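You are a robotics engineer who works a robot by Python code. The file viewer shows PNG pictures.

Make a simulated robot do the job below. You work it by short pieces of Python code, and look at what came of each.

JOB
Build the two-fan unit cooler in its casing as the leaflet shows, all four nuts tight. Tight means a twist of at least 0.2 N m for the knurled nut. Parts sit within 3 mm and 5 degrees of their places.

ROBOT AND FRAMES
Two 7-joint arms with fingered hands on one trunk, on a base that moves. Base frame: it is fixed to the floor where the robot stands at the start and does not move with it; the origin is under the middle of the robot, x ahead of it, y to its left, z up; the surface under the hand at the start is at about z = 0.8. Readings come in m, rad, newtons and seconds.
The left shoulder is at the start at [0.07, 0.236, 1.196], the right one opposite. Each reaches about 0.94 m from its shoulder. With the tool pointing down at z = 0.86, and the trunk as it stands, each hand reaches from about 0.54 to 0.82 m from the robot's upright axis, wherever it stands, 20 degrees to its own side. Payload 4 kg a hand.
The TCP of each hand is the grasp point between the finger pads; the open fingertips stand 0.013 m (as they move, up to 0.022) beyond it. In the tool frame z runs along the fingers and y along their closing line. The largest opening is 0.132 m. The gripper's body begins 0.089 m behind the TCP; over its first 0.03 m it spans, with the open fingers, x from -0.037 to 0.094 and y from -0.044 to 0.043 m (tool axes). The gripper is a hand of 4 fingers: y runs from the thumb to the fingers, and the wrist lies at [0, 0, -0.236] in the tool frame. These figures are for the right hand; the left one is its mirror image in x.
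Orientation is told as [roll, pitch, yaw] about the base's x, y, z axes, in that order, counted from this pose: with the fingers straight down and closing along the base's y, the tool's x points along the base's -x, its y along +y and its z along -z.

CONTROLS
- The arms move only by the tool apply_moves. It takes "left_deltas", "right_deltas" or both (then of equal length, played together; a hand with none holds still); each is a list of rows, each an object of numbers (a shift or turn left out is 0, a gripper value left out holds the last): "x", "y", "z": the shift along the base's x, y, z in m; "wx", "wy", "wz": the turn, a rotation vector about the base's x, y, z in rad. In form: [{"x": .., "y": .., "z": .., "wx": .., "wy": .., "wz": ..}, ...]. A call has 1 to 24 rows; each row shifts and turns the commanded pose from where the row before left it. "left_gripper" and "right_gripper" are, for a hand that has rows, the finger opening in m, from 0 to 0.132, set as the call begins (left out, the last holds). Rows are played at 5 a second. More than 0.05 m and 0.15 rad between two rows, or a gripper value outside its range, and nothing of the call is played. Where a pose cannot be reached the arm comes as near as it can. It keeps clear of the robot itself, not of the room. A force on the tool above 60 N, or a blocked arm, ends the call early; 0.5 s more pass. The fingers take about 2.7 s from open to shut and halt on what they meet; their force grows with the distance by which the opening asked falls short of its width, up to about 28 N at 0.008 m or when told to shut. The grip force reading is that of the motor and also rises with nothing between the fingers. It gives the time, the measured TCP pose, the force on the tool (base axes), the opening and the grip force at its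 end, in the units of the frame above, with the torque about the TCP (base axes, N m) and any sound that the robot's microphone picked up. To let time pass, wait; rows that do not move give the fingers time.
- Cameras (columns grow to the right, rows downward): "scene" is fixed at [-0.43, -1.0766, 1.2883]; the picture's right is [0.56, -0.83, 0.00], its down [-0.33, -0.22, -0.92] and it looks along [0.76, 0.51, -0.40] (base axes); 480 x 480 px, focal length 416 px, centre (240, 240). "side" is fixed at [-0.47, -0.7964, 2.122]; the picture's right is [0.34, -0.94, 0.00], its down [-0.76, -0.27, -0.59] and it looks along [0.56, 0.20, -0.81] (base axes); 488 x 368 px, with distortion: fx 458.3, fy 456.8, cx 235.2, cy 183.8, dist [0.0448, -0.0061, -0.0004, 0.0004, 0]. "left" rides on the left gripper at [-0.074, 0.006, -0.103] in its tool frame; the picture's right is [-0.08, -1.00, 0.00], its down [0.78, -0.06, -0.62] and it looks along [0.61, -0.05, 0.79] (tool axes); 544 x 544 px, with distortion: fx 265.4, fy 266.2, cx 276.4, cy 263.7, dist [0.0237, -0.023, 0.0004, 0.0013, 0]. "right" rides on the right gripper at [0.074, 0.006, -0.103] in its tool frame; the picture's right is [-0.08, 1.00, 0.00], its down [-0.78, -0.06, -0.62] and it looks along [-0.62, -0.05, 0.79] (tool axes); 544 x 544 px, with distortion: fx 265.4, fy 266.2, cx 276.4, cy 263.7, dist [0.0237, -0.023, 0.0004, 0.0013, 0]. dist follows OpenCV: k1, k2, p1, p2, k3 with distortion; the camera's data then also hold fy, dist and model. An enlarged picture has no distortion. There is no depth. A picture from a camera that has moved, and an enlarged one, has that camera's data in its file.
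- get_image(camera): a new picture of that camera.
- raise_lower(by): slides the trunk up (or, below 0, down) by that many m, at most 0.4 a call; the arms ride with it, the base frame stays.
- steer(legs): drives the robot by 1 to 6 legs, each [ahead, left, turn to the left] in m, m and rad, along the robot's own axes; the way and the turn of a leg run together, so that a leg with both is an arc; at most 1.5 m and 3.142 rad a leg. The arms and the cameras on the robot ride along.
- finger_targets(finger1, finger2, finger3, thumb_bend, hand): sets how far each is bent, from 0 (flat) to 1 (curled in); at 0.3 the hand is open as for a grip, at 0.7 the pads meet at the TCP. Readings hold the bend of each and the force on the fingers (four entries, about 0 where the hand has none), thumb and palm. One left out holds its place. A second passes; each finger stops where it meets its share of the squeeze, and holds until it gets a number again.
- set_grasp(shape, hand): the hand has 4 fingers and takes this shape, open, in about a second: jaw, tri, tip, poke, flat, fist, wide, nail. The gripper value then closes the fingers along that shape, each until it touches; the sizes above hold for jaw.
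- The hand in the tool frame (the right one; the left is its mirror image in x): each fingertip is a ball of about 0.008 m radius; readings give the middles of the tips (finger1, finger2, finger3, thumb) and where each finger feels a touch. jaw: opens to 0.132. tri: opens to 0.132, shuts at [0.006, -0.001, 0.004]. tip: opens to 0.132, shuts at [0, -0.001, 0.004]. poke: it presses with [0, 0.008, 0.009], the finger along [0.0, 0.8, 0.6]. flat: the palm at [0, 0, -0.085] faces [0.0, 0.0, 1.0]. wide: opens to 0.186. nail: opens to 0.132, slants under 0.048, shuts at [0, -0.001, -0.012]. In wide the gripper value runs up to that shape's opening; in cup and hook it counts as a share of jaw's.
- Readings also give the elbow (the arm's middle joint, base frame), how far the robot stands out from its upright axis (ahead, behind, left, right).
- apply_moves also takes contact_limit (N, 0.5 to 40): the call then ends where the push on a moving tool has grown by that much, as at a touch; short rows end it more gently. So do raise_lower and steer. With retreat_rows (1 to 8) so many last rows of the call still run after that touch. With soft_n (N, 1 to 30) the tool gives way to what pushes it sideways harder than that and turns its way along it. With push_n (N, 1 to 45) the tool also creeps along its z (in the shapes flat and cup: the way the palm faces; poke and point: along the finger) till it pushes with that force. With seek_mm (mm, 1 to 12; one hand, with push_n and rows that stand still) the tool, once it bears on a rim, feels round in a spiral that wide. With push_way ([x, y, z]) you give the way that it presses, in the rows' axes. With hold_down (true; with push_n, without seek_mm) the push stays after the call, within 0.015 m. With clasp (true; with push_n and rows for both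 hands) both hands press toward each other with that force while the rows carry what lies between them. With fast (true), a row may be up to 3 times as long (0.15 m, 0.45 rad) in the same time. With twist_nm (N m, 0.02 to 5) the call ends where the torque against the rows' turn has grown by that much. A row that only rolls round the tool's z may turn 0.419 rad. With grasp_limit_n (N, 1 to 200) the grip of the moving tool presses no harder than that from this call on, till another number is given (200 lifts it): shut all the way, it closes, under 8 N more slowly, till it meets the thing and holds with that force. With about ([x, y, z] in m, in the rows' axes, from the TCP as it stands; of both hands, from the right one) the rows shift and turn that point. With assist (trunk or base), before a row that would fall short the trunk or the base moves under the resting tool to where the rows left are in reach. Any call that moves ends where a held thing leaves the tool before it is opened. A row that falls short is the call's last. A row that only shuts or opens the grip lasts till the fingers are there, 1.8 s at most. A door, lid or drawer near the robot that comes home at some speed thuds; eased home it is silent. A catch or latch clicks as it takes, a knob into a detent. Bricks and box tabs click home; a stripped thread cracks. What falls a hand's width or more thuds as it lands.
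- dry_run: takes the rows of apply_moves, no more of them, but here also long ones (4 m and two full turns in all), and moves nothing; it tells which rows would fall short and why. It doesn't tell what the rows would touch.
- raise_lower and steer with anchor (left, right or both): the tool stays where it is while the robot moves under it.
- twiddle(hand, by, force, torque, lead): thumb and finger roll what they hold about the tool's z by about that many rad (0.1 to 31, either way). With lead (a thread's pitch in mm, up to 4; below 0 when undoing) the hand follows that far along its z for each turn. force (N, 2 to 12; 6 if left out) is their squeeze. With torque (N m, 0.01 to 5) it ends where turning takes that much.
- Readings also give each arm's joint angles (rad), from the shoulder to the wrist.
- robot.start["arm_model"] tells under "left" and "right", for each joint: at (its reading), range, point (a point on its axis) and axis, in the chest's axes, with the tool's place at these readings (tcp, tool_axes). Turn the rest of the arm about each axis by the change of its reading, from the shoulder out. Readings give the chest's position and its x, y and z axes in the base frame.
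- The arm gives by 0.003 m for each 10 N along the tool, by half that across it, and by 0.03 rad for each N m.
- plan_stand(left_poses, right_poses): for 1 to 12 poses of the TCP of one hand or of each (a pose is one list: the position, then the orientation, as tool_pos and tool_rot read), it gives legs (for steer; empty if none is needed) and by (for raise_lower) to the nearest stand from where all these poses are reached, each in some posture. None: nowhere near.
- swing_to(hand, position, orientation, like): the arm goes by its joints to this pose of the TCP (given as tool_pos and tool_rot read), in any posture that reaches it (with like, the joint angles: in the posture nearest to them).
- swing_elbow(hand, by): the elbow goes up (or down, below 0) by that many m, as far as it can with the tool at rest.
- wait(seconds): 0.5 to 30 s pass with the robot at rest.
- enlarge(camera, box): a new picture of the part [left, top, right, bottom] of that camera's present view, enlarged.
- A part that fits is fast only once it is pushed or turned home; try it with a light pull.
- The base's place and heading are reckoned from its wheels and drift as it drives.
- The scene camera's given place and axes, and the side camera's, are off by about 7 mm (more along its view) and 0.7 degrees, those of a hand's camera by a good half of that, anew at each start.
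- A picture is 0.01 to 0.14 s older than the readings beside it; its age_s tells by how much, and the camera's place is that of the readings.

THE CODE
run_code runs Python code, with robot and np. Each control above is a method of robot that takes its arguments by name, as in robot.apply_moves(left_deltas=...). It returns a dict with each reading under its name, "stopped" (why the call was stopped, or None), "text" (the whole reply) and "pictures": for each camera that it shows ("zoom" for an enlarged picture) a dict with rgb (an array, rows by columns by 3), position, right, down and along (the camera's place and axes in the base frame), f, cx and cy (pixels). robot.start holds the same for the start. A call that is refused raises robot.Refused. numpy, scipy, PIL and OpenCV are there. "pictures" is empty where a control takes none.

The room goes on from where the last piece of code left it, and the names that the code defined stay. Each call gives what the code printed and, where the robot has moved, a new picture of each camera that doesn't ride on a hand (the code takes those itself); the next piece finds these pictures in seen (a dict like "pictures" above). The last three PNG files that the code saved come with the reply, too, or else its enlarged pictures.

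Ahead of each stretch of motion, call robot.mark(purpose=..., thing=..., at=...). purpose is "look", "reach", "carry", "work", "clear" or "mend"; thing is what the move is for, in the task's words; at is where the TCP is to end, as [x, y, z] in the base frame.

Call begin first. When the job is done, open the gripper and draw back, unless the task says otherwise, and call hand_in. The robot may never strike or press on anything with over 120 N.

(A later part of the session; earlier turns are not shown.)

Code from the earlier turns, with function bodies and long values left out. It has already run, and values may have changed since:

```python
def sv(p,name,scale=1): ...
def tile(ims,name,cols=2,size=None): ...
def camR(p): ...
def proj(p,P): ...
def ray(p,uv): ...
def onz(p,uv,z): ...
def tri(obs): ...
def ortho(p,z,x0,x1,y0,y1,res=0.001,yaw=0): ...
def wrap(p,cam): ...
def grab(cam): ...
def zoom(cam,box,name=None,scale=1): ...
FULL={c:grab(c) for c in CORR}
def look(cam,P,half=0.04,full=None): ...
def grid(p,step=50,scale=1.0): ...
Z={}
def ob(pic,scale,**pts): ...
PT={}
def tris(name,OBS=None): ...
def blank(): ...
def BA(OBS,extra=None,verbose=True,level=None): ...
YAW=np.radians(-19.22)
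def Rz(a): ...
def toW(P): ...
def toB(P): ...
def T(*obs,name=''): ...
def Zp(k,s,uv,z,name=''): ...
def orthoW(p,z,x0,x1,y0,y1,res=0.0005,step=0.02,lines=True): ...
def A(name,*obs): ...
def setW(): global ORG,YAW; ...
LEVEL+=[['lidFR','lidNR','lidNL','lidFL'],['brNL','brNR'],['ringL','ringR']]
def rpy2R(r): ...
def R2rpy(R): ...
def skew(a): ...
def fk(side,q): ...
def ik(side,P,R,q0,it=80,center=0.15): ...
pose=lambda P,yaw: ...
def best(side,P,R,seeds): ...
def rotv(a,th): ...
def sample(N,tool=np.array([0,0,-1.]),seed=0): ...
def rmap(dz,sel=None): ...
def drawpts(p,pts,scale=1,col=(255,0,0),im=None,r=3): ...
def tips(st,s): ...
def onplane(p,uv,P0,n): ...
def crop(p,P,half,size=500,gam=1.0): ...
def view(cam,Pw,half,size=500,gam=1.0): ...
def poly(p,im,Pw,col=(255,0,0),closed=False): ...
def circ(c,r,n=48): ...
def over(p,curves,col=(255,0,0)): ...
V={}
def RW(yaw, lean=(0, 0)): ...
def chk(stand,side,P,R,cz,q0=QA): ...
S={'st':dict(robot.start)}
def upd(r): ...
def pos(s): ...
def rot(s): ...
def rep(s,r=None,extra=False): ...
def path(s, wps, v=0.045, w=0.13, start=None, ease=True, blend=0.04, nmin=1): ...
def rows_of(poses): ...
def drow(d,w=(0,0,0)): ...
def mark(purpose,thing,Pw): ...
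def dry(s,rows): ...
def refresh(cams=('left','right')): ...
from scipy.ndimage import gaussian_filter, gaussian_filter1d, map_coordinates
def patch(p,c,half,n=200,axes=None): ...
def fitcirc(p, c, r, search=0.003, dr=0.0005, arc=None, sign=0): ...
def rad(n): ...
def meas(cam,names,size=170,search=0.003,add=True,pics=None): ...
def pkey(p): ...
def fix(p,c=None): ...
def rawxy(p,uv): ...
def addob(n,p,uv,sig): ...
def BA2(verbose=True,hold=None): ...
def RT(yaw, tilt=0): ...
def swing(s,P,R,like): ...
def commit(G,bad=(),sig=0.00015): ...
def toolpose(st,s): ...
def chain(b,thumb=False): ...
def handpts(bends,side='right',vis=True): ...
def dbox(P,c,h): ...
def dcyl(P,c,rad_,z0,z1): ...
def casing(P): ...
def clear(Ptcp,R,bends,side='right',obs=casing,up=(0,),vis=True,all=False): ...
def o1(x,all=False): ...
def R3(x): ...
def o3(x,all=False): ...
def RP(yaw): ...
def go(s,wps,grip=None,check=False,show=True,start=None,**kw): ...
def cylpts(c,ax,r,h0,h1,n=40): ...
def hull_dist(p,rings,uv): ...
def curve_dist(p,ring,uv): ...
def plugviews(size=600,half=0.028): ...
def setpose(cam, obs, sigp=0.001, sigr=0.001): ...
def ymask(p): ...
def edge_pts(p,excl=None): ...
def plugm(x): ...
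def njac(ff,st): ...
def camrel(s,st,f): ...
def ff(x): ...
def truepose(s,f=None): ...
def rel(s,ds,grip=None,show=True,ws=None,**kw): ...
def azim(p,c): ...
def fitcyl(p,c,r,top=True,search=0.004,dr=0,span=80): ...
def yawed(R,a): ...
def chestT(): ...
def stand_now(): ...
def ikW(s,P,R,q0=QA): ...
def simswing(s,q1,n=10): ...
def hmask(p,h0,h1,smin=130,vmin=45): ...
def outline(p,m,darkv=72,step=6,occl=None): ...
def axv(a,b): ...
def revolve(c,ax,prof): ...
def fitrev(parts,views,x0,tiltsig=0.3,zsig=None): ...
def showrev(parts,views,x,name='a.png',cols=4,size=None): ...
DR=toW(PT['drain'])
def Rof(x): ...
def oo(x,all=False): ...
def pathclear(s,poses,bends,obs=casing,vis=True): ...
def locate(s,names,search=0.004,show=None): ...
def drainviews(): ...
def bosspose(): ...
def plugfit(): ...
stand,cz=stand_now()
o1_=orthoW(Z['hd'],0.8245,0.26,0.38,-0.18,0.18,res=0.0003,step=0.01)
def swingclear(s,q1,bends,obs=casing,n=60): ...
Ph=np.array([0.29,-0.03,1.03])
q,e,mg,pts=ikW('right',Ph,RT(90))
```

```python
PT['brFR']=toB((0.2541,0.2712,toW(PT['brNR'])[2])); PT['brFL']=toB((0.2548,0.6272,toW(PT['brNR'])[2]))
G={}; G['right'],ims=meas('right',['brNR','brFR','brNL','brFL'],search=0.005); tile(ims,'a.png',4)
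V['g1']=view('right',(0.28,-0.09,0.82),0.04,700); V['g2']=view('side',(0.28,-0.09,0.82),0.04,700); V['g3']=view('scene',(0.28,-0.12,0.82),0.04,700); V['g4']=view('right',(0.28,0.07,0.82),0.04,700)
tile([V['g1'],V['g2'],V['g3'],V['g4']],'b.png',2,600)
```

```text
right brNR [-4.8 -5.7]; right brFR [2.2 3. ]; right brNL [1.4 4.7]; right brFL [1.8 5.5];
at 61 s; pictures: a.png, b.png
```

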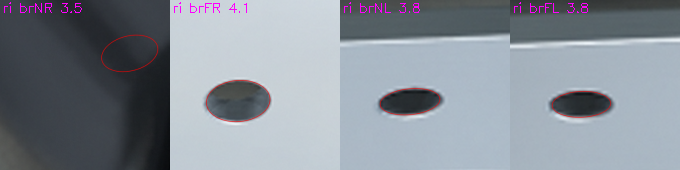

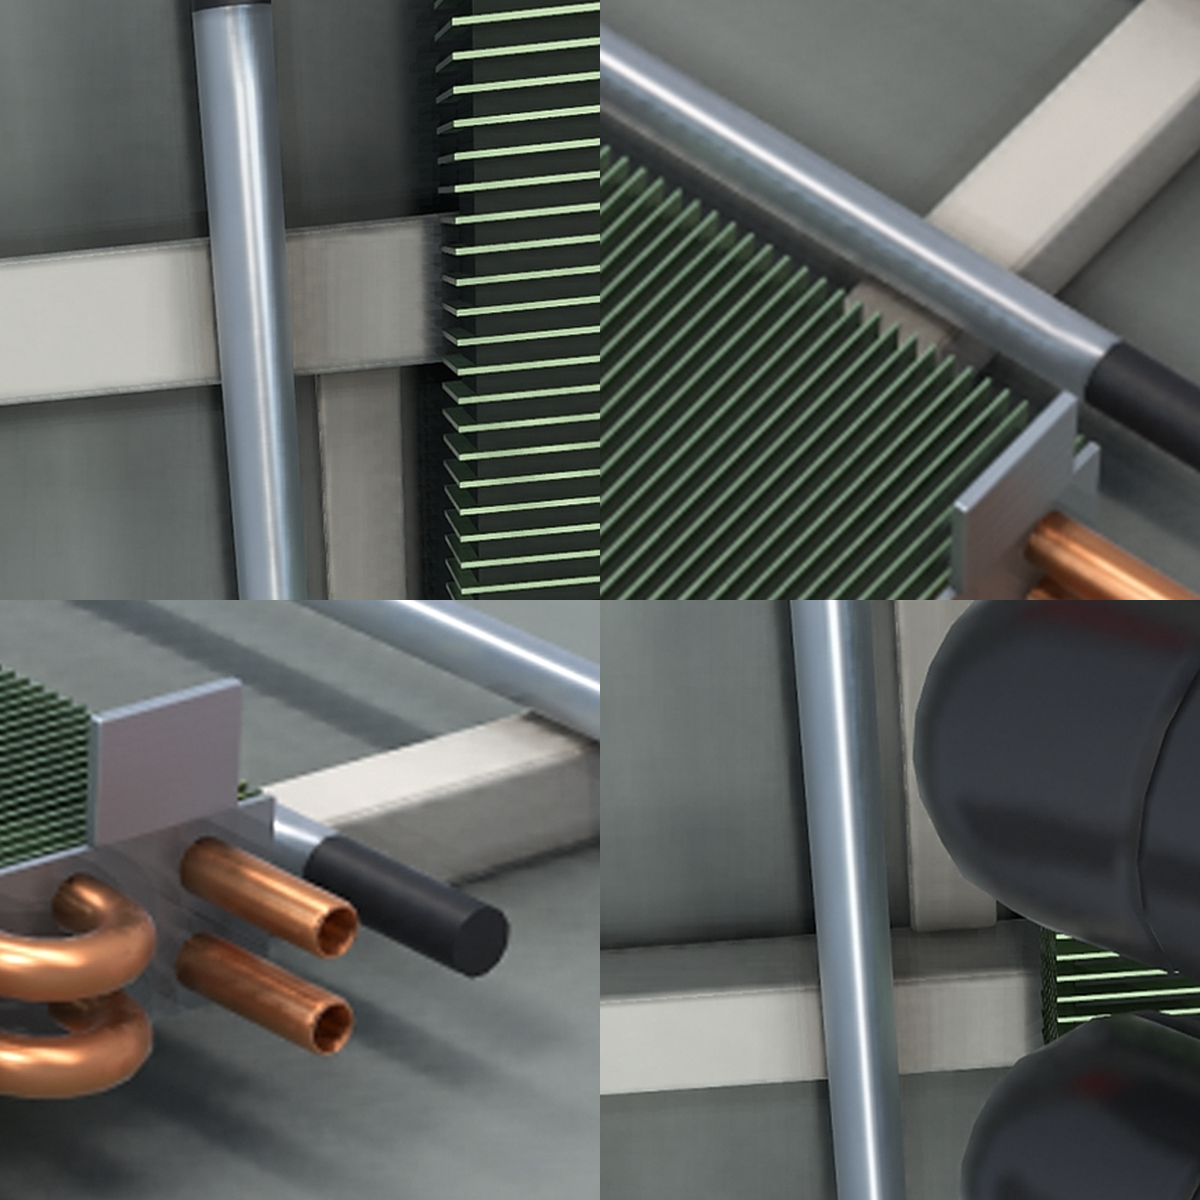

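```python
commit(G,bad={('right','brNR')},sig=0.0002)
G2={}; G2['side'],i1=meas('side',['brFR','brFL','brNL','brNR']); FULL['left']=grab('left'); G2['left'],i2=meas('left',['brFR','brNR','lidFR','jFL','jNL','lidNL'])
V['k1']=view('right',(0.035,-0.06,0.823),0.018,400); V['k2']=view('right',(0.035,0.06,0.823),0.018,400); V['k3']=view('right',(0.32,-0.12,0.824),0.05,400)
tile(i1+i2,'a.png',10)
def marks(p,names):
    im=np.ascontiguousarray(p['rgb']).copy(); return drawpts(p,np.array([PT[n] for n in names]),im=im,r=6)
tile([marks(V['k1'],['c5','c6']),marks(V['k2'],['c1','c2']),marks(V['k3'],['hFj'])],'b.png',3)
```

```text
side brFR [-1.6 -0.5]; side brFL [-0.2  0. ]; side brNL [-0.  -0.1]; side brNR [ 0.  -0.1]; 
left brFR [-3.6 -3.6]; left brNR [0.2 0.7]; left lidFR [0.3 0.6]; left jFL [0.2 0.6]; left jNL [0.2 0.6]; left lidNL [0.5 0.3];
at 61 s; pictures: a.png, b.png
```

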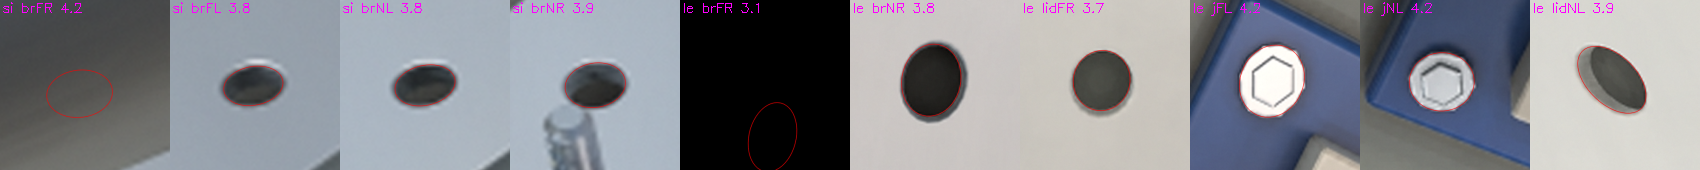

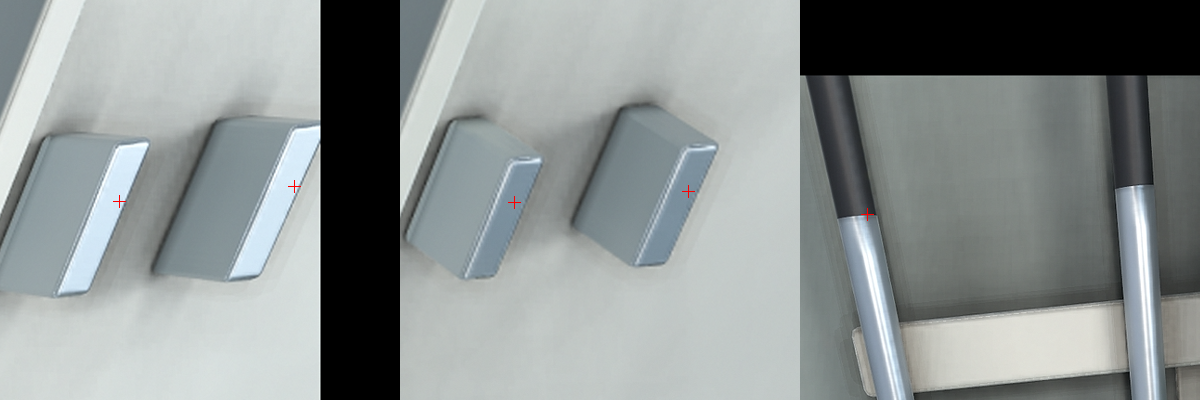

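```python
commit(G2,bad={('side','brFR'),('left','brFR')},sig=0.0002)
addob('c5',V['k1'],(104,217),0.0002); addob('c6',V['k1'],(277,202),0.0002); addob('c1',V['k2'],(103,217),0.0002); addob('c2',V['k2'],(277,204),0.0002)
LEVEL=[g for g in LEVEL if g[0]!='brNL']+[['brNL','brNR','brFL']]
BA2(); setW()
for n in ['hFend','hNend','c1','c2','c5','c6','c7','c8','drain','sFL','sNR','coilFL','rimFL']: print(n,toW(PT[n]))
st0=truepose('right'); print(st0[0],pos('right'))
mark('reach','heater',(0.3225,0.012,0.8315))
go('right',[((0.3225,0.012,0.93),RT(90)),((0.3225,0.012,0.868),RT(90))],grip=0.088,start=st0,v=0.02); rep('right',extra=True)
refresh(['right']); sv(FULL['right'],'a.png',1.5)
```

```text
scene deg [-0.48  0.41  0.83] mm [ 0.2 -0.3  3.2] sd [0.03 0.06 0.04] [1.2 1.4 1.3]
side deg [-0.49 -0.05 -0.36] mm [ 0.9 -0.3 -8.6] sd [0.06 0.06 0.06] [1.6 1.8 1.8]
left deg [-0.18  0.34 -0.13] mm [ 1.5  1.8 -0.1] sd [0.08 0.07 0.07] [1.  1.1 1.3]
right deg [-0.49 -0.03 -0.15] mm [ 2.6 -0.5  5.5] sd [0.05 0.07 0.06] [0.7 1.1 1.1]
   left [ 0.5545 -0.066   1.3167] [-0.3 -0.2  0.8 -0.2 -0.4  0.2]
   left [ 0.5546 -0.0657  1.3075] [ 0.  -0.1  0.1  0.3  0.3  0. ]
   right [-0.0198 -0.7984  0.9573] [-0.1  0.4 -0.  -0.8 -0.3  0.5]
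   right [-0.0117 -0.7793  1.1045] [ 0.3 -1.   0.3  0.8  0.6 -0.2]
   right [ 0.318  -0.2658  0.9816] [ 0.1  0.1  0.2 -0.3  0.3  0.1]
   right [ 0.3682 -0.4628  1.1726] [ 0.2  0.9 -1.1  0.3 -0.1 -0.1]
   right [ 0.3691 -0.4632  1.3317] [-0.4  0.3  0.  -0.1 -0.2 -0.3]
   right [ 0.548  -0.5251  1.1337] [-0.8 -0.7  0.5  0.3 -0.4  0.3]
rms 0.56 worst [('c1', 'right', [0.9, -2.4]), ('c8', 'scene', [-0.1, 2.1]), ('c2', 'side', [0.5, -1.9]), ('c2', 'right', [0.7, -1.9]), ('ringL', 'scene', [1.9, -0.3])]
ORG [ 0.3129 -0.3328  0.    ] -19.255474587226285
hFend [ 0.3547 -0.1506  0.8239]
hNend [ 0.2851 -0.1505  0.8239]
c1 [0.0427 0.0595 0.8233]
c2 [0.0275 0.0595 0.8233]
c5 [ 0.0425 -0.0604  0.8233]
c6 [ 0.0275 -0.0603  0.8233]
c7 [-0.0277 -0.0606  0.8234]
c8 [-0.0427 -0.0604  0.8234]
drain [-0.0002  0.1827  0.8225]
sFL [0.0599 0.1779 0.947 ]
sNR [-0.0599 -0.1779  0.947 ]
coilFL [0.2591 0.1363 0.8458]
rimFL [0.0835 0.1999 0.8634]
[ 0.2913 -0.0297  1.0302] [ 0.2894 -0.0303  1.0299]
right t=63.4 pos [0.3219 0.0122 0.8681] yaw 89.8 lean (0.1,-0.0) F [-0.5 -0.2  0. ] T [-0.01 -0.   -0.02] open 0.0874 grip 0.1 | stopped: None
   more: {"right joints allow a turn about the tool's z of": [4.363, -2.269]}
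right t=63.4 pos [0.3219 0.0122 0.8681] yaw 89.8 lean (0.1,-0.0) F [-0.5 -0.2  0. ] T [-0.01 -0.   -0.02] open 0.0874 grip 0.1 | stopped: None
   q [1.485, 0.672, -2.077, 0.941, -1.063, 0.258, -0.878] chest [0.0053, -0.0019, 1.346] 
   bend [0.44, 0.43, 0.43, 0.45] ff [0.1, 0.0, 0.1, 0.0, 0.0, 0.1] tips [[0.0228, 0.0511, 0.0063], [0.0, 0.0523, 0.0064], [-0.0227, 0.0514, 0.0066], [0.0005, -0.0536, 0.0037]]
   more: {"right joints allow a turn about the tool's z of": [4.363, -2.269]}
at 63 s; pictures: scene, side, a.png
```

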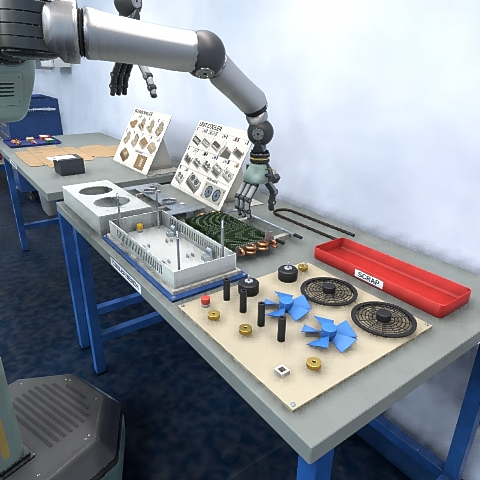

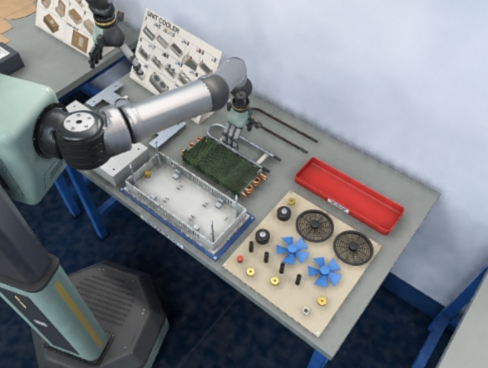

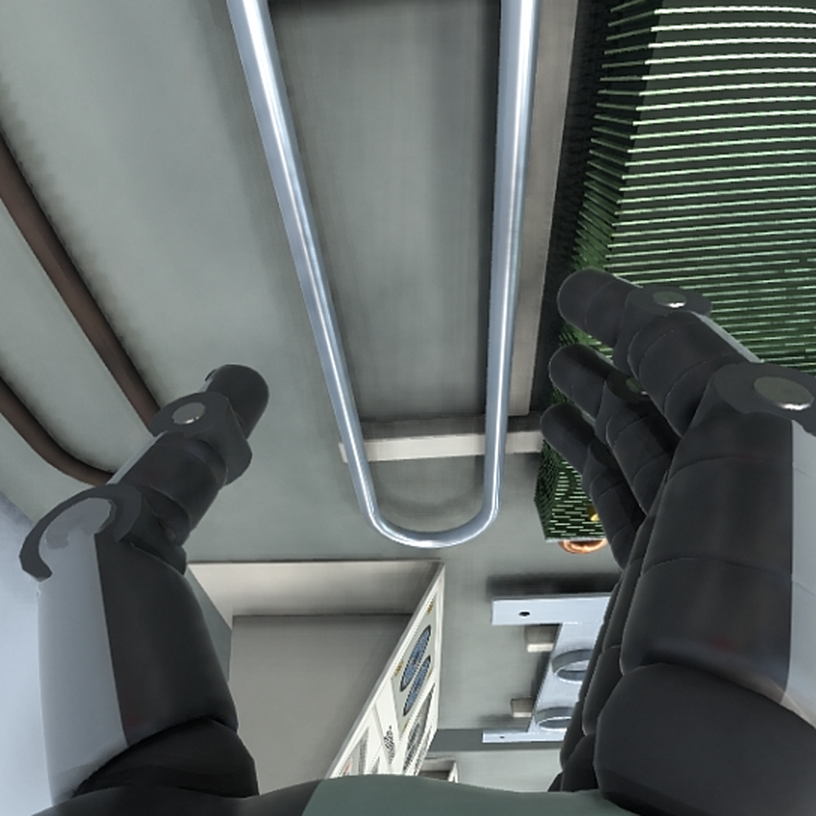

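```python
def tubex(p,x0,ys,z,w=0.005):
    out=[]
    for y in ys:
        im=patch(p,(x0,y,z),0.014,280).mean(1); g=np.sqrt((gaussian_filter1d(np.log(im+25),2,axis=0,order=1)**2).sum(1)); xs=(np.arange(280)+0.5)/280*0.028-0.014
        cpos=toW(fix(p)['position']); hw=w*np.hypot(cpos[0]-x0,cpos[2]-z)/(cpos[2]-z)
        cs=np.linspace(-0.005,0.005,101); sc=[np.sqrt(np.interp(c-hw,xs,g))+np.sqrt(np.interp(c+hw,xs,g)) for c in cs]; out.append(x0+cs[np.argmax(sc)])
    return np.array(out)
Z['t']=zoom('right',[100,0,444,344])
ys=[-0.06,-0.03,0,0.03]
print(tubex(Z['t'],0.2848,ys,0.824),tubex(Z['t'],0.3548,ys,0.824))
print(tubex(Z['hd'],0.2848,[-0.1,0,0.1],0.824),tubex(Z['hd'],0.3548,[-0.1,0,0.1],0.824))
print(truepose('right')[0],pos('right'))
sv(orthoW(Z['t'],0.824,0.25,0.39,-0.09,0.09,res=0.0002,step=0.01),'a.png')
```

```text
[0.2848 0.2849 0.2849 0.2849] [0.3546 0.3546 0.3546 0.3546]
[0.2811 0.2808 0.2808] [0.3511 0.3582 0.3507]
[0.3221 0.0128 0.8669] [0.3219 0.0122 0.8681]
at 63 s; pictures: a.png
```

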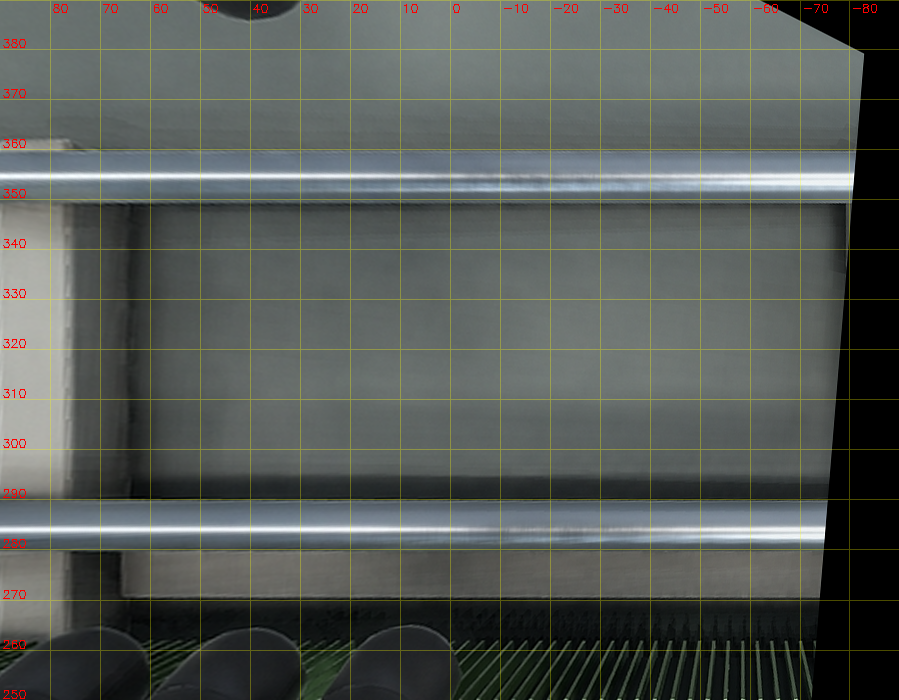

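```python
rel('right',[(0.0017,0,-0.008),(0,0,-0.008)]+[(0,0,-0.005)]*3+[(0,0,-0.0045)],contact_limit=3,show=False); rep('right',extra=True)
if S['st']['stopped'] is None:
    rel('right',[(-0.002,0,0),(-0.0015,0,0)]+[(0,0,0)]*4,grip=0.0,grasp_limit_n=16,show=False); rep('right',extra=True)
refresh(['right']); V['h1']=view('scene',(0.32,0.0,0.83),0.07,600); tile([FULL['right'],V['h1']],'a.png',2)
```

```text
right t=65.6 pos [0.3233 0.0133 0.8349] yaw 89.8 lean (0.1,-0.0) F [ 0.5  0.3 -0.1] T [-0.    0.01  0.02] open 0.087 grip 0.1 | stopped: stopped in row 6 (right hand): the force on the tool changed by as much as was asked; the commanded pose now lies on the row's line, as far along as the tool got
   q [1.41, 0.618, -2.086, 0.831, -1.012, 0.288, -0.899] chest [0.0055, -0.002, 1.346] 
   bend [0.43, 0.43, 0.44, 0.44] ff [0.7, 0.1, 0.0, 0.1, 0.1, 0.0] tips [[0.0232, 0.0521, 0.0052], [0.0006, 0.052, 0.0055], [-0.0225, 0.0517, 0.0049], [0.0005, -0.0536, 0.0037]]
   more: {'right_touch': [[0.0229, 0.0667, -0.0078], None, None, None], "right joints allow a turn about the tool's z of": [4.538, -2.443], 'stopped in row 6 (right hand)': "the force on the tool changed by as much as was asked; the commanded pose now lies on the row's line, as far along as the tool got"}
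at 66 s; pictures: scene, side, a.png
```

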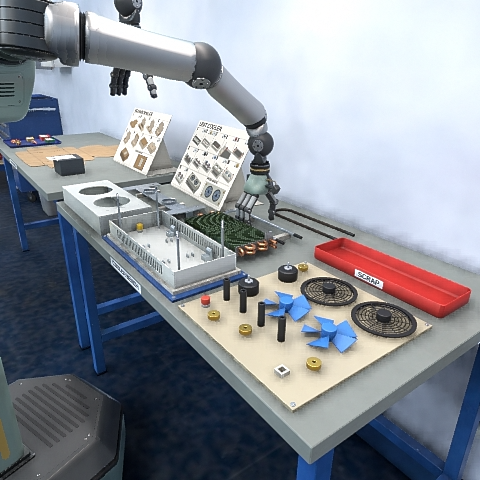

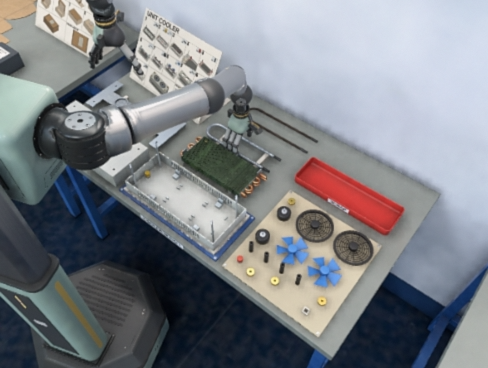

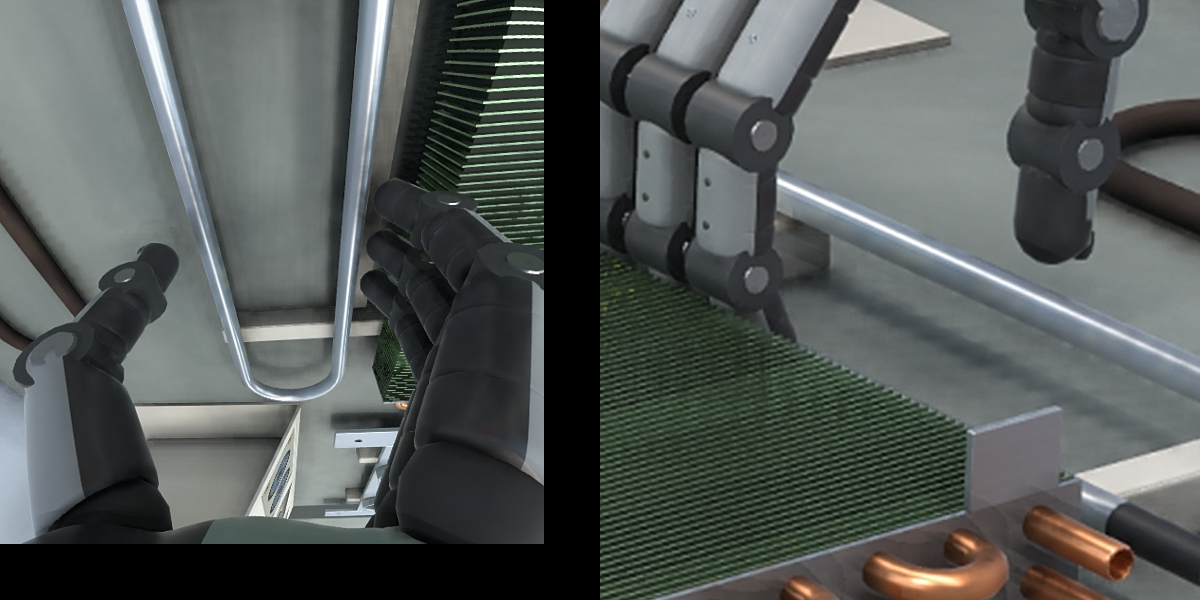

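```python
rel('right',[(0.0005,0,0),(0,0,-0.0015),(0,0,-0.0015)],grip=0.081,contact_limit=3,show=False); rep('right',extra=True)
if S['st']['stopped'] is None:
    rel('right',[(-0.001,0,0)]+[(0,0,0)]*4,grip=0.0,grasp_limit_n=16,show=False); rep('right',extra=True)
refresh(['right']); V['h1']=view('scene',(0.32,0.0,0.83),0.07,600); tile([FULL['right'],V['h1']],'a.png',2)
```

```text
right t=66.8 pos [0.3255 0.0128 0.834 ] yaw 89.8 lean (0.1,-0.0) F [0.4 0.7 0.3] T [-0.01  0.02 -0.03] open 0.0811 grip 0.1 | stopped: stopped in row 2 (right hand): the force on the tool changed by as much as was asked; the commanded pose now lies on the row's line, as far along as the tool got
   q [1.41, 0.618, -2.086, 0.831, -1.011, 0.288, -0.901] chest [0.0057, -0.002, 1.346] 
   bend [0.45, 0.45, 0.45, 0.46] ff [0.1, 0.0, 0.0, 0.0, 0.0, 0.0] tips [[0.0234, 0.0492, 0.0049], [-0.0001, 0.0489, 0.0056], [-0.0239, 0.049, 0.0049], [-0.0001, -0.0509, 0.0022]]
   more: {"right joints allow a turn about the tool's z of": [4.538, -2.443], 'stopped in row 2 (right hand)': "the force on the tool changed by as much as was asked; the commanded pose now lies on the row's line, as far along as the tool got"}
at 67 s; pictures: scene, side, a.png
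```

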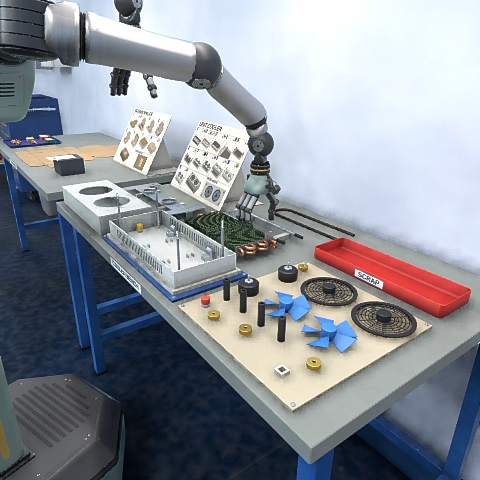

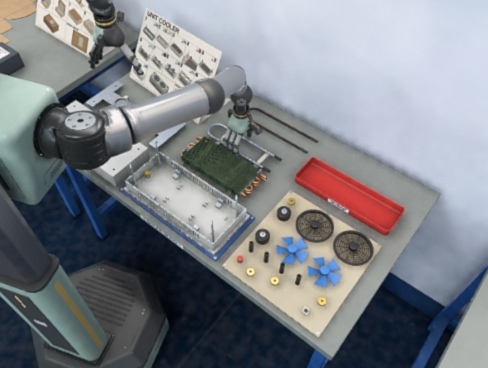

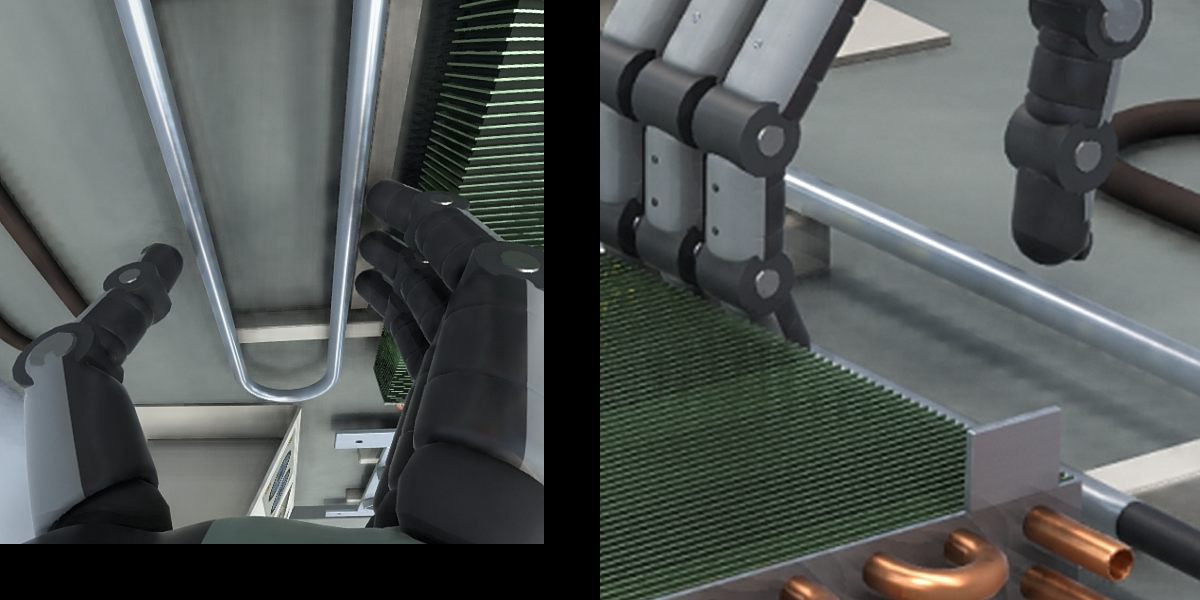

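```python
rel('right',[(-0.0007,0,-0.0015),(-0.0005,0,-0.0015)],show=False); rep('right')
rel('right',[(0,0,0)]*5,grip=0.0,grasp_limit_n=20,show=False); rep('right',extra=True)
refresh(['right']); V['h1']=view('scene',(0.32,0.0,0.83),0.07,600); tile([FULL['right'],V['h1']],'a.png',2)
```

```text
right t=68.3 pos [0.3228 0.0118 0.8321] yaw 89.8 lean (0.1,-0.0) F [1.6 0.8 0.3] T [-0.02  0.11 -0.03] open 0.0806 grip 0.0 | stopped: None
   more: {'right_touch': [[0.0236, 0.0653, -0.0108], [-0.0004, 0.0657, -0.0098], None, None], "right joints allow a turn about the tool's z of": [4.538, -2.443]}
right t=70.0 pos [0.323  0.0114 0.8361] yaw 89.7 lean (-0.6,-0.1) F [-3.  -0.6  8.2] T [-0.   -0.35 -0.01] open 0.0611 grip 19.4 | stopped: None
   q [1.412, 0.634, -2.079, 0.855, -1.004, 0.269, -0.894] chest [0.0035, -0.0017, 1.3461] 
   bend [0.51, 0.51, 0.51, 0.51] ff [6.5, 6.5, 6.4, 0.1, 21.6, 0.0] tips [[0.0231, 0.0396, 0.0052], [0.0, 0.0388, 0.0056], [-0.0234, 0.0389, 0.0048], [0.0, -0.0399, 0.0027]]
   more: {'left_mean force': [0.15, 0.0, -0.03], 'right_mean force': [-0.13, -0.06, 2.61], 'right_touch': [[0.0236, 0.0342, 0.0053], [-0.0002, 0.0328, 0.0049], [-0.0225, 0.0335, 0.0051], [0.0004, -0.0432, 0.0119]], "right joints allow a turn about the tool's z of": [4.538, -2.443]}
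at 70 s; pictures: scene, side, a.png
```

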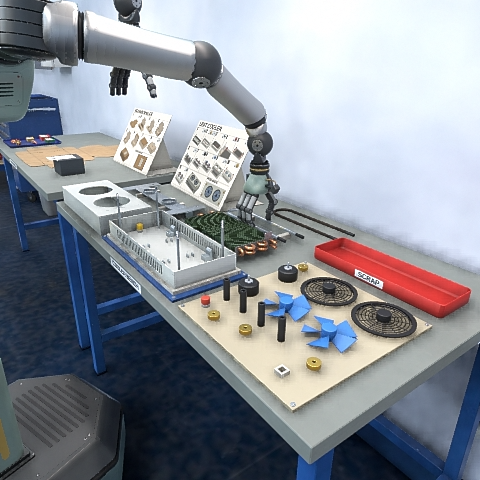

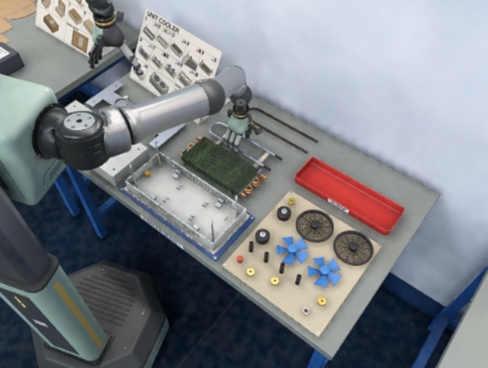

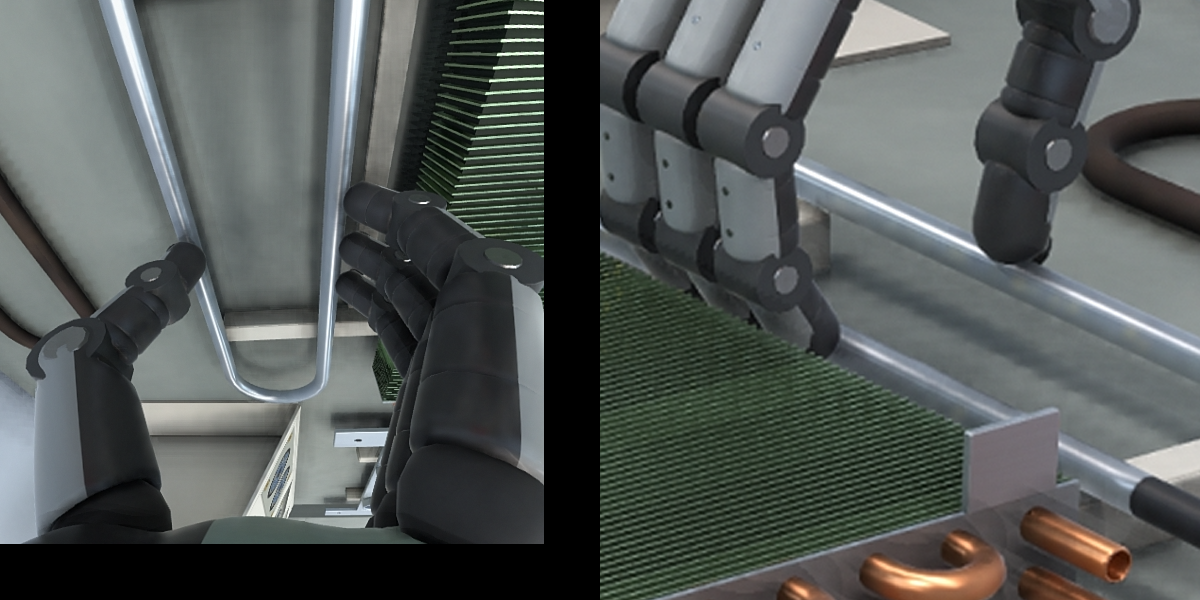

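```python
Z['t']=zoom('right',[80,0,464,384]); print(truepose('right')[0],pos('right'))
Z['hd2']=look('side',toB((0.325,0,0.826)),0.19)
V['b1']=view('right',(0.36,0.083,0.82),0.02,500); V['b2']=view('scene',(0.36,-0.095,0.82),0.025,500); V['b3']=view('side',(0.36,-0.095,0.82),0.025,500)
tile([V['b1'],V['b2'],V['b3']],'b.png',3)
sv(np.concatenate([orthoW(Z['hd2'],0.824,0.27,0.385,-0.18,0.18,res=0.0003,step=0.01),orthoW(Z['t'],0.824,0.27,0.385,-0.18,0.18,res=0.0003,step=0.01)]),'a.png')
```

```text
[0.3235 0.0122 0.8359] [0.323  0.0114 0.8361]
at 70 s; pictures: b.png, a.png
```

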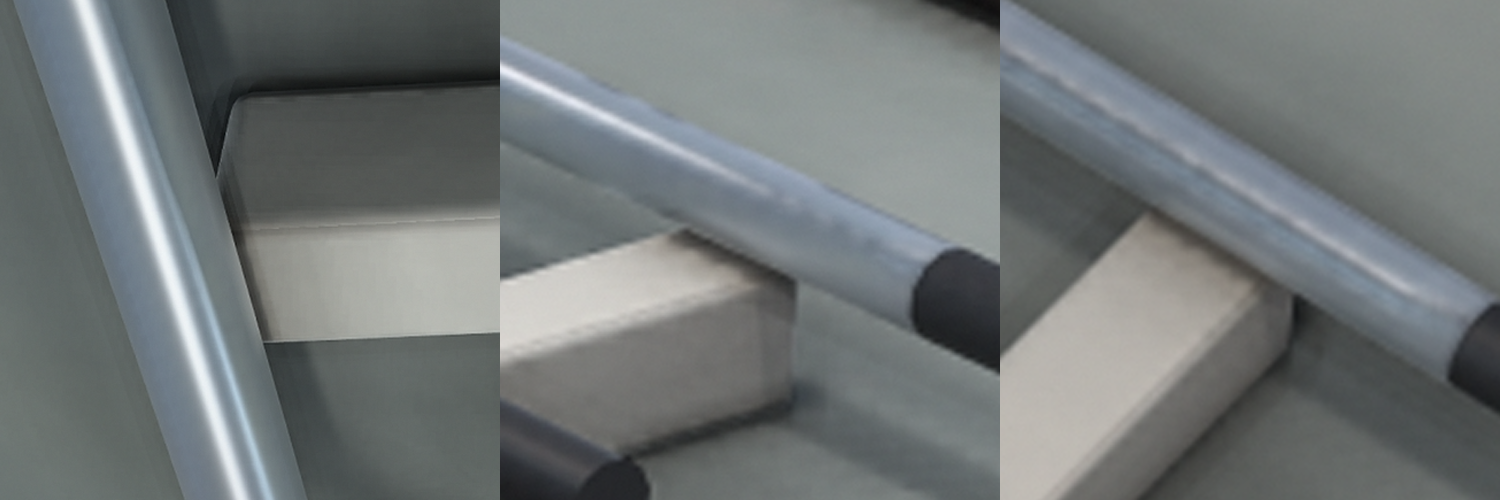

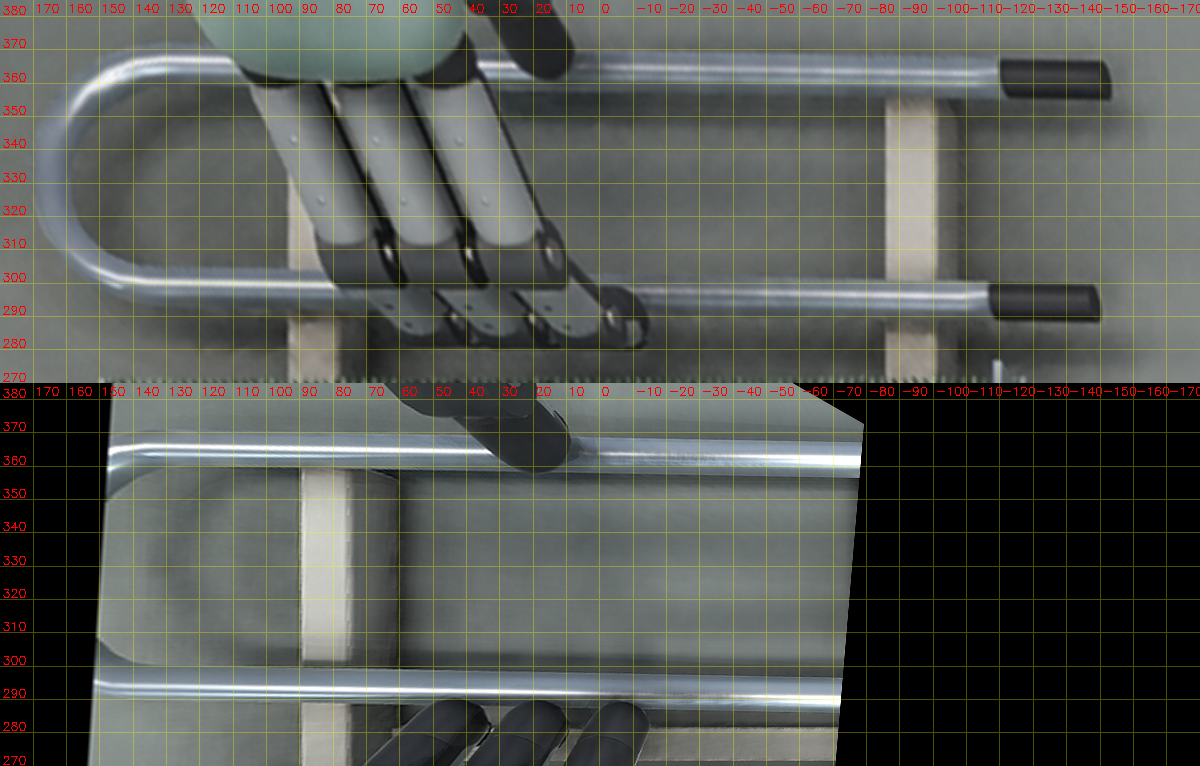

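```python
mark('mend','heater',(0.3255,0.012,0.827))
upd(robot.finger_targets(hand='right',finger1=0.455,finger2=0.455,finger3=0.455)); rep('right',extra=True)
def heatx():
    refresh(['right']); Z['t']=zoom('right',[80,0,464,384]); Z['hd2']=look('side',toB((0.325,0,0.826)),0.19); print(truepose('right')[0],pos('right'))
    sv(np.concatenate([orthoW(Z['hd2'],0.824,0.27,0.385,-0.18,0.18,res=0.0003,step=0.01),orthoW(Z['t'],0.824,0.27,0.385,-0.18,0.18,res=0.0003,step=0.01)]),'a.png')
heatx()
```

```text
right t=70.9 pos [0.3246 0.0098 0.8357] yaw 89.7 lean (-0.6,-0.1) F [ 0.5 -1.   6.2] T [-0.03 -0.29 -0.04] open 0.0759 grip 4.5 | stopped: None
   q [1.412, 0.632, -2.079, 0.85, -1.002, 0.271, -0.895] chest [0.0034, -0.0009, 1.3452] 
   bend [0.45, 0.45, 0.45, 0.5] ff [0.1, 0.0, 0.0, 0.0, 7.4, 0.0] tips [[0.0233, 0.0491, 0.005], [-0.0004, 0.0498, 0.0047], [-0.0229, 0.0506, 0.0051], [-0.0006, -0.0384, 0.0025]]
   more: {'left_mean force': [0.2, 0.07, 0.06], 'right_mean force': [-0.42, -0.04, 6.52], 'right_touch': [None, None, None, [-0.0005, -0.041, 0.0104]]}
[0.3233 0.0122 0.8344] [0.3246 0.0098 0.8357]
at 71 s; pictures: scene, side, a.png
```

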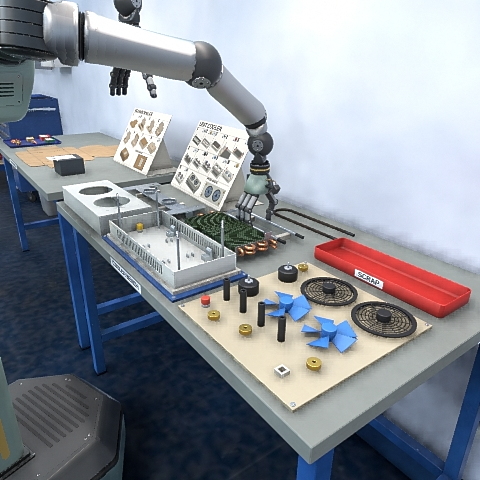

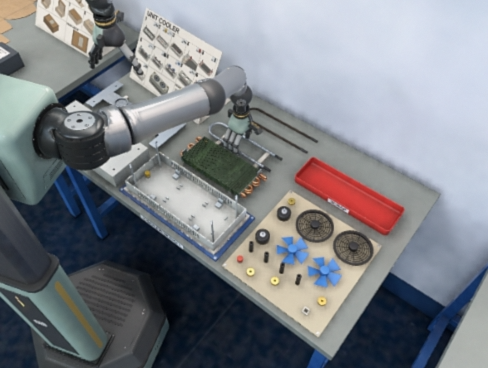

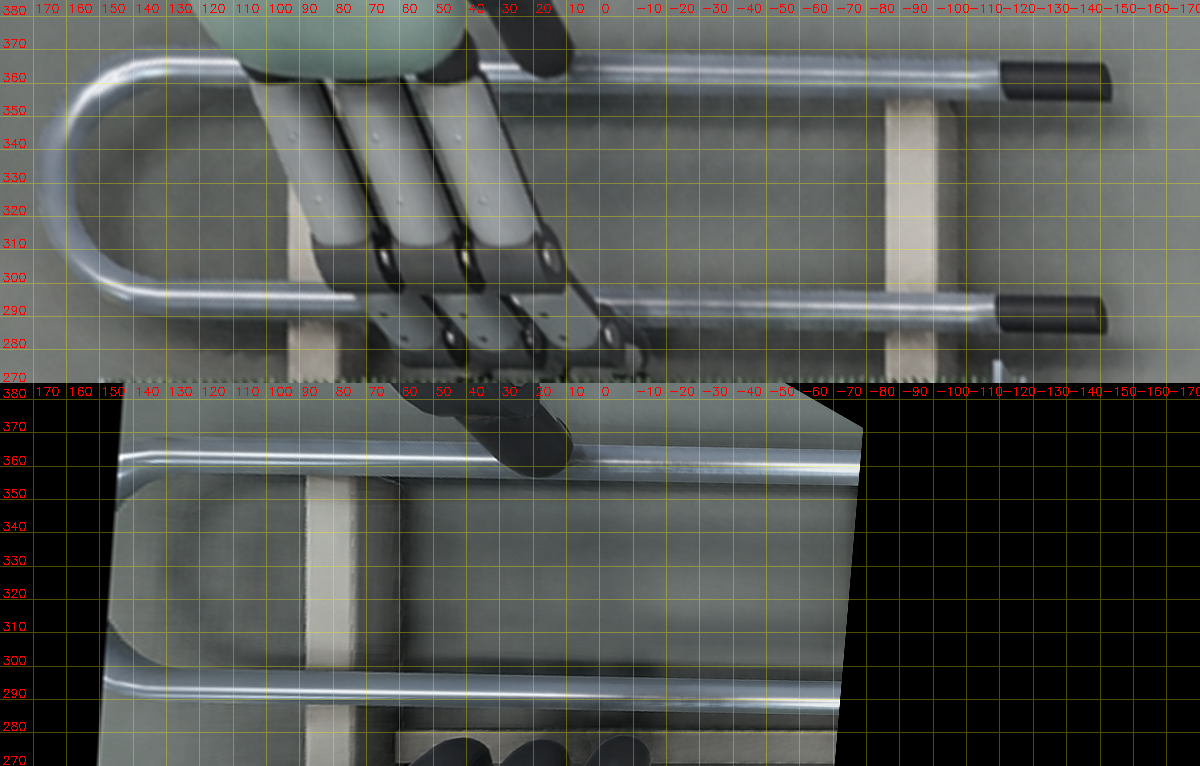

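```python
upd(robot.finger_targets(hand='right',thumb_bend=0.545)); rep('right',extra=True)
heatx()
```

```text
right t=71.8 pos [0.3261 0.0109 0.8372] yaw 89.8 lean (-0.9,-0.2) F [ 2.9 -0.5  8.5] T [ 0.04 -0.35 -0.01] open 0.0726 grip 5.9 | stopped: None
   q [1.414, 0.634, -2.077, 0.855, -1.0, 0.267, -0.894] chest [0.0035, -0.001, 1.3452] 
   bend [0.46, 0.45, 0.45, 0.54] ff [0.0, 0.0, 0.1, 0.0, 11.2, 0.1] tips [[0.0229, 0.0481, 0.005], [-0.0004, 0.0498, 0.0047], [-0.0221, 0.049, 0.005], [-0.0004, -0.0364, 0.0047]]
   more: {'left_mean force': [-0.12, 0.22, 0.03], 'right_mean force': [1.74, -0.93, 7.82], 'right_touch': [None, None, None, [0.0003, -0.0383, 0.0126]]}
[0.3271 0.0118 0.8371] [0.3261 0.0109 0.8372]
at 72 s; pictures: scene, side, a.png
```

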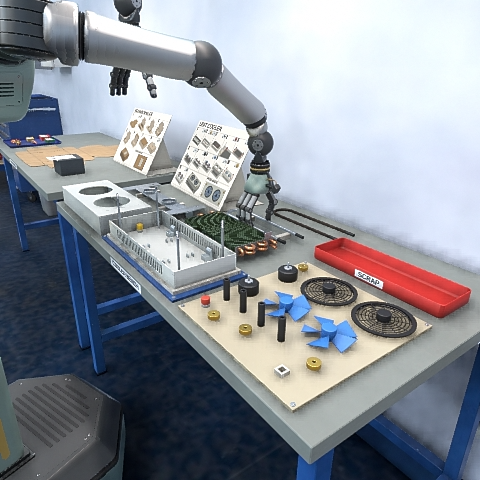

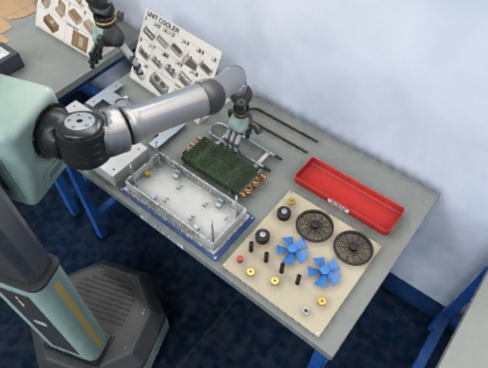

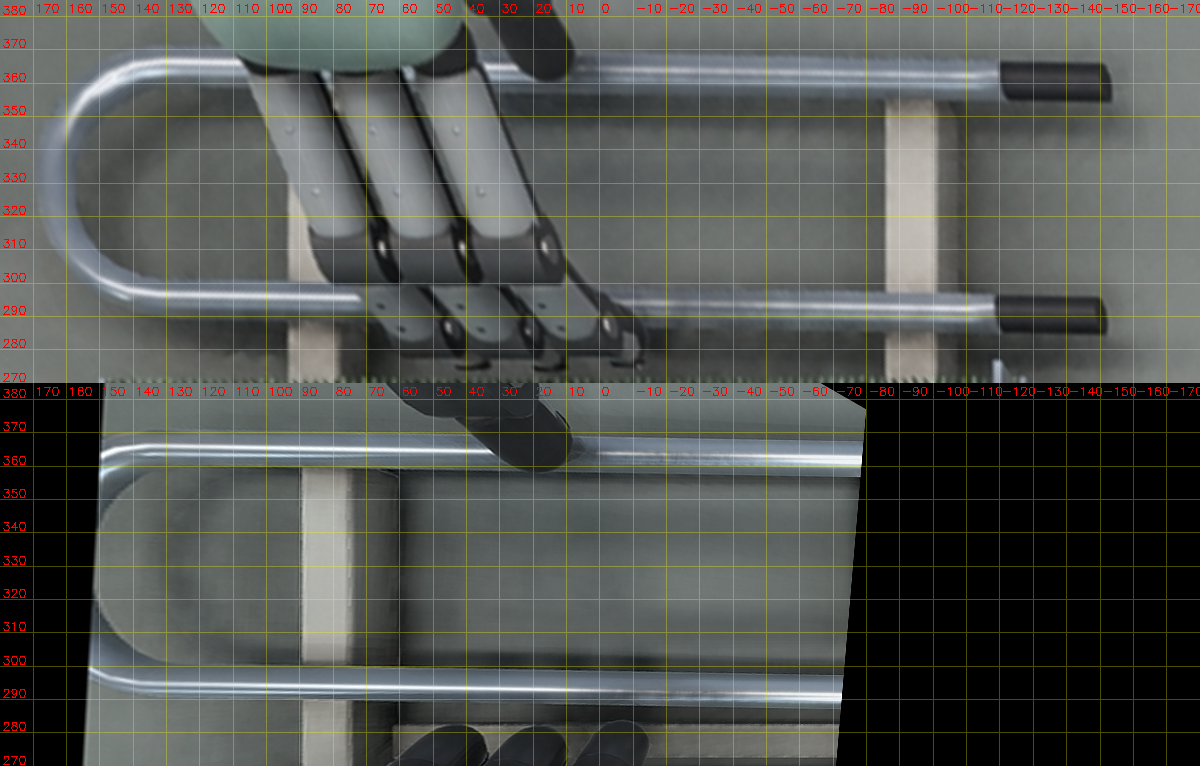

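```python
rel('right',[(0,0,0.002)]*3+[(0,0,0.003)],show=False); rep('right',extra=True)
heatx()
```

```text
right t=73.1 pos [0.3225 0.0095 0.8409] yaw 89.8 lean (-0.0,-0.1) F [-0.6  0.4  0.3] T [-0.02  0.03 -0.01] open 0.0696 grip 0.0 | stopped: None
   q [1.426, 0.641, -2.079, 0.871, -1.021, 0.272, -0.894] chest [0.0056, -0.0026, 1.346] 
   bend [0.46, 0.45, 0.45, 0.56] ff [0.0, 0.1, 0.0, 0.0, 0.0, 0.0] tips [[0.0229, 0.0481, 0.005], [-0.0004, 0.0498, 0.0047], [-0.0221, 0.049, 0.005], [0.0, -0.0327, 0.0042]]
   more: {"right joints allow a turn about the tool's z of": [4.538, -2.443]}
[0.3221 0.0116 0.8413] [0.3225 0.0095 0.8409]
at 73 s; pictures: scene, side, a.png
```

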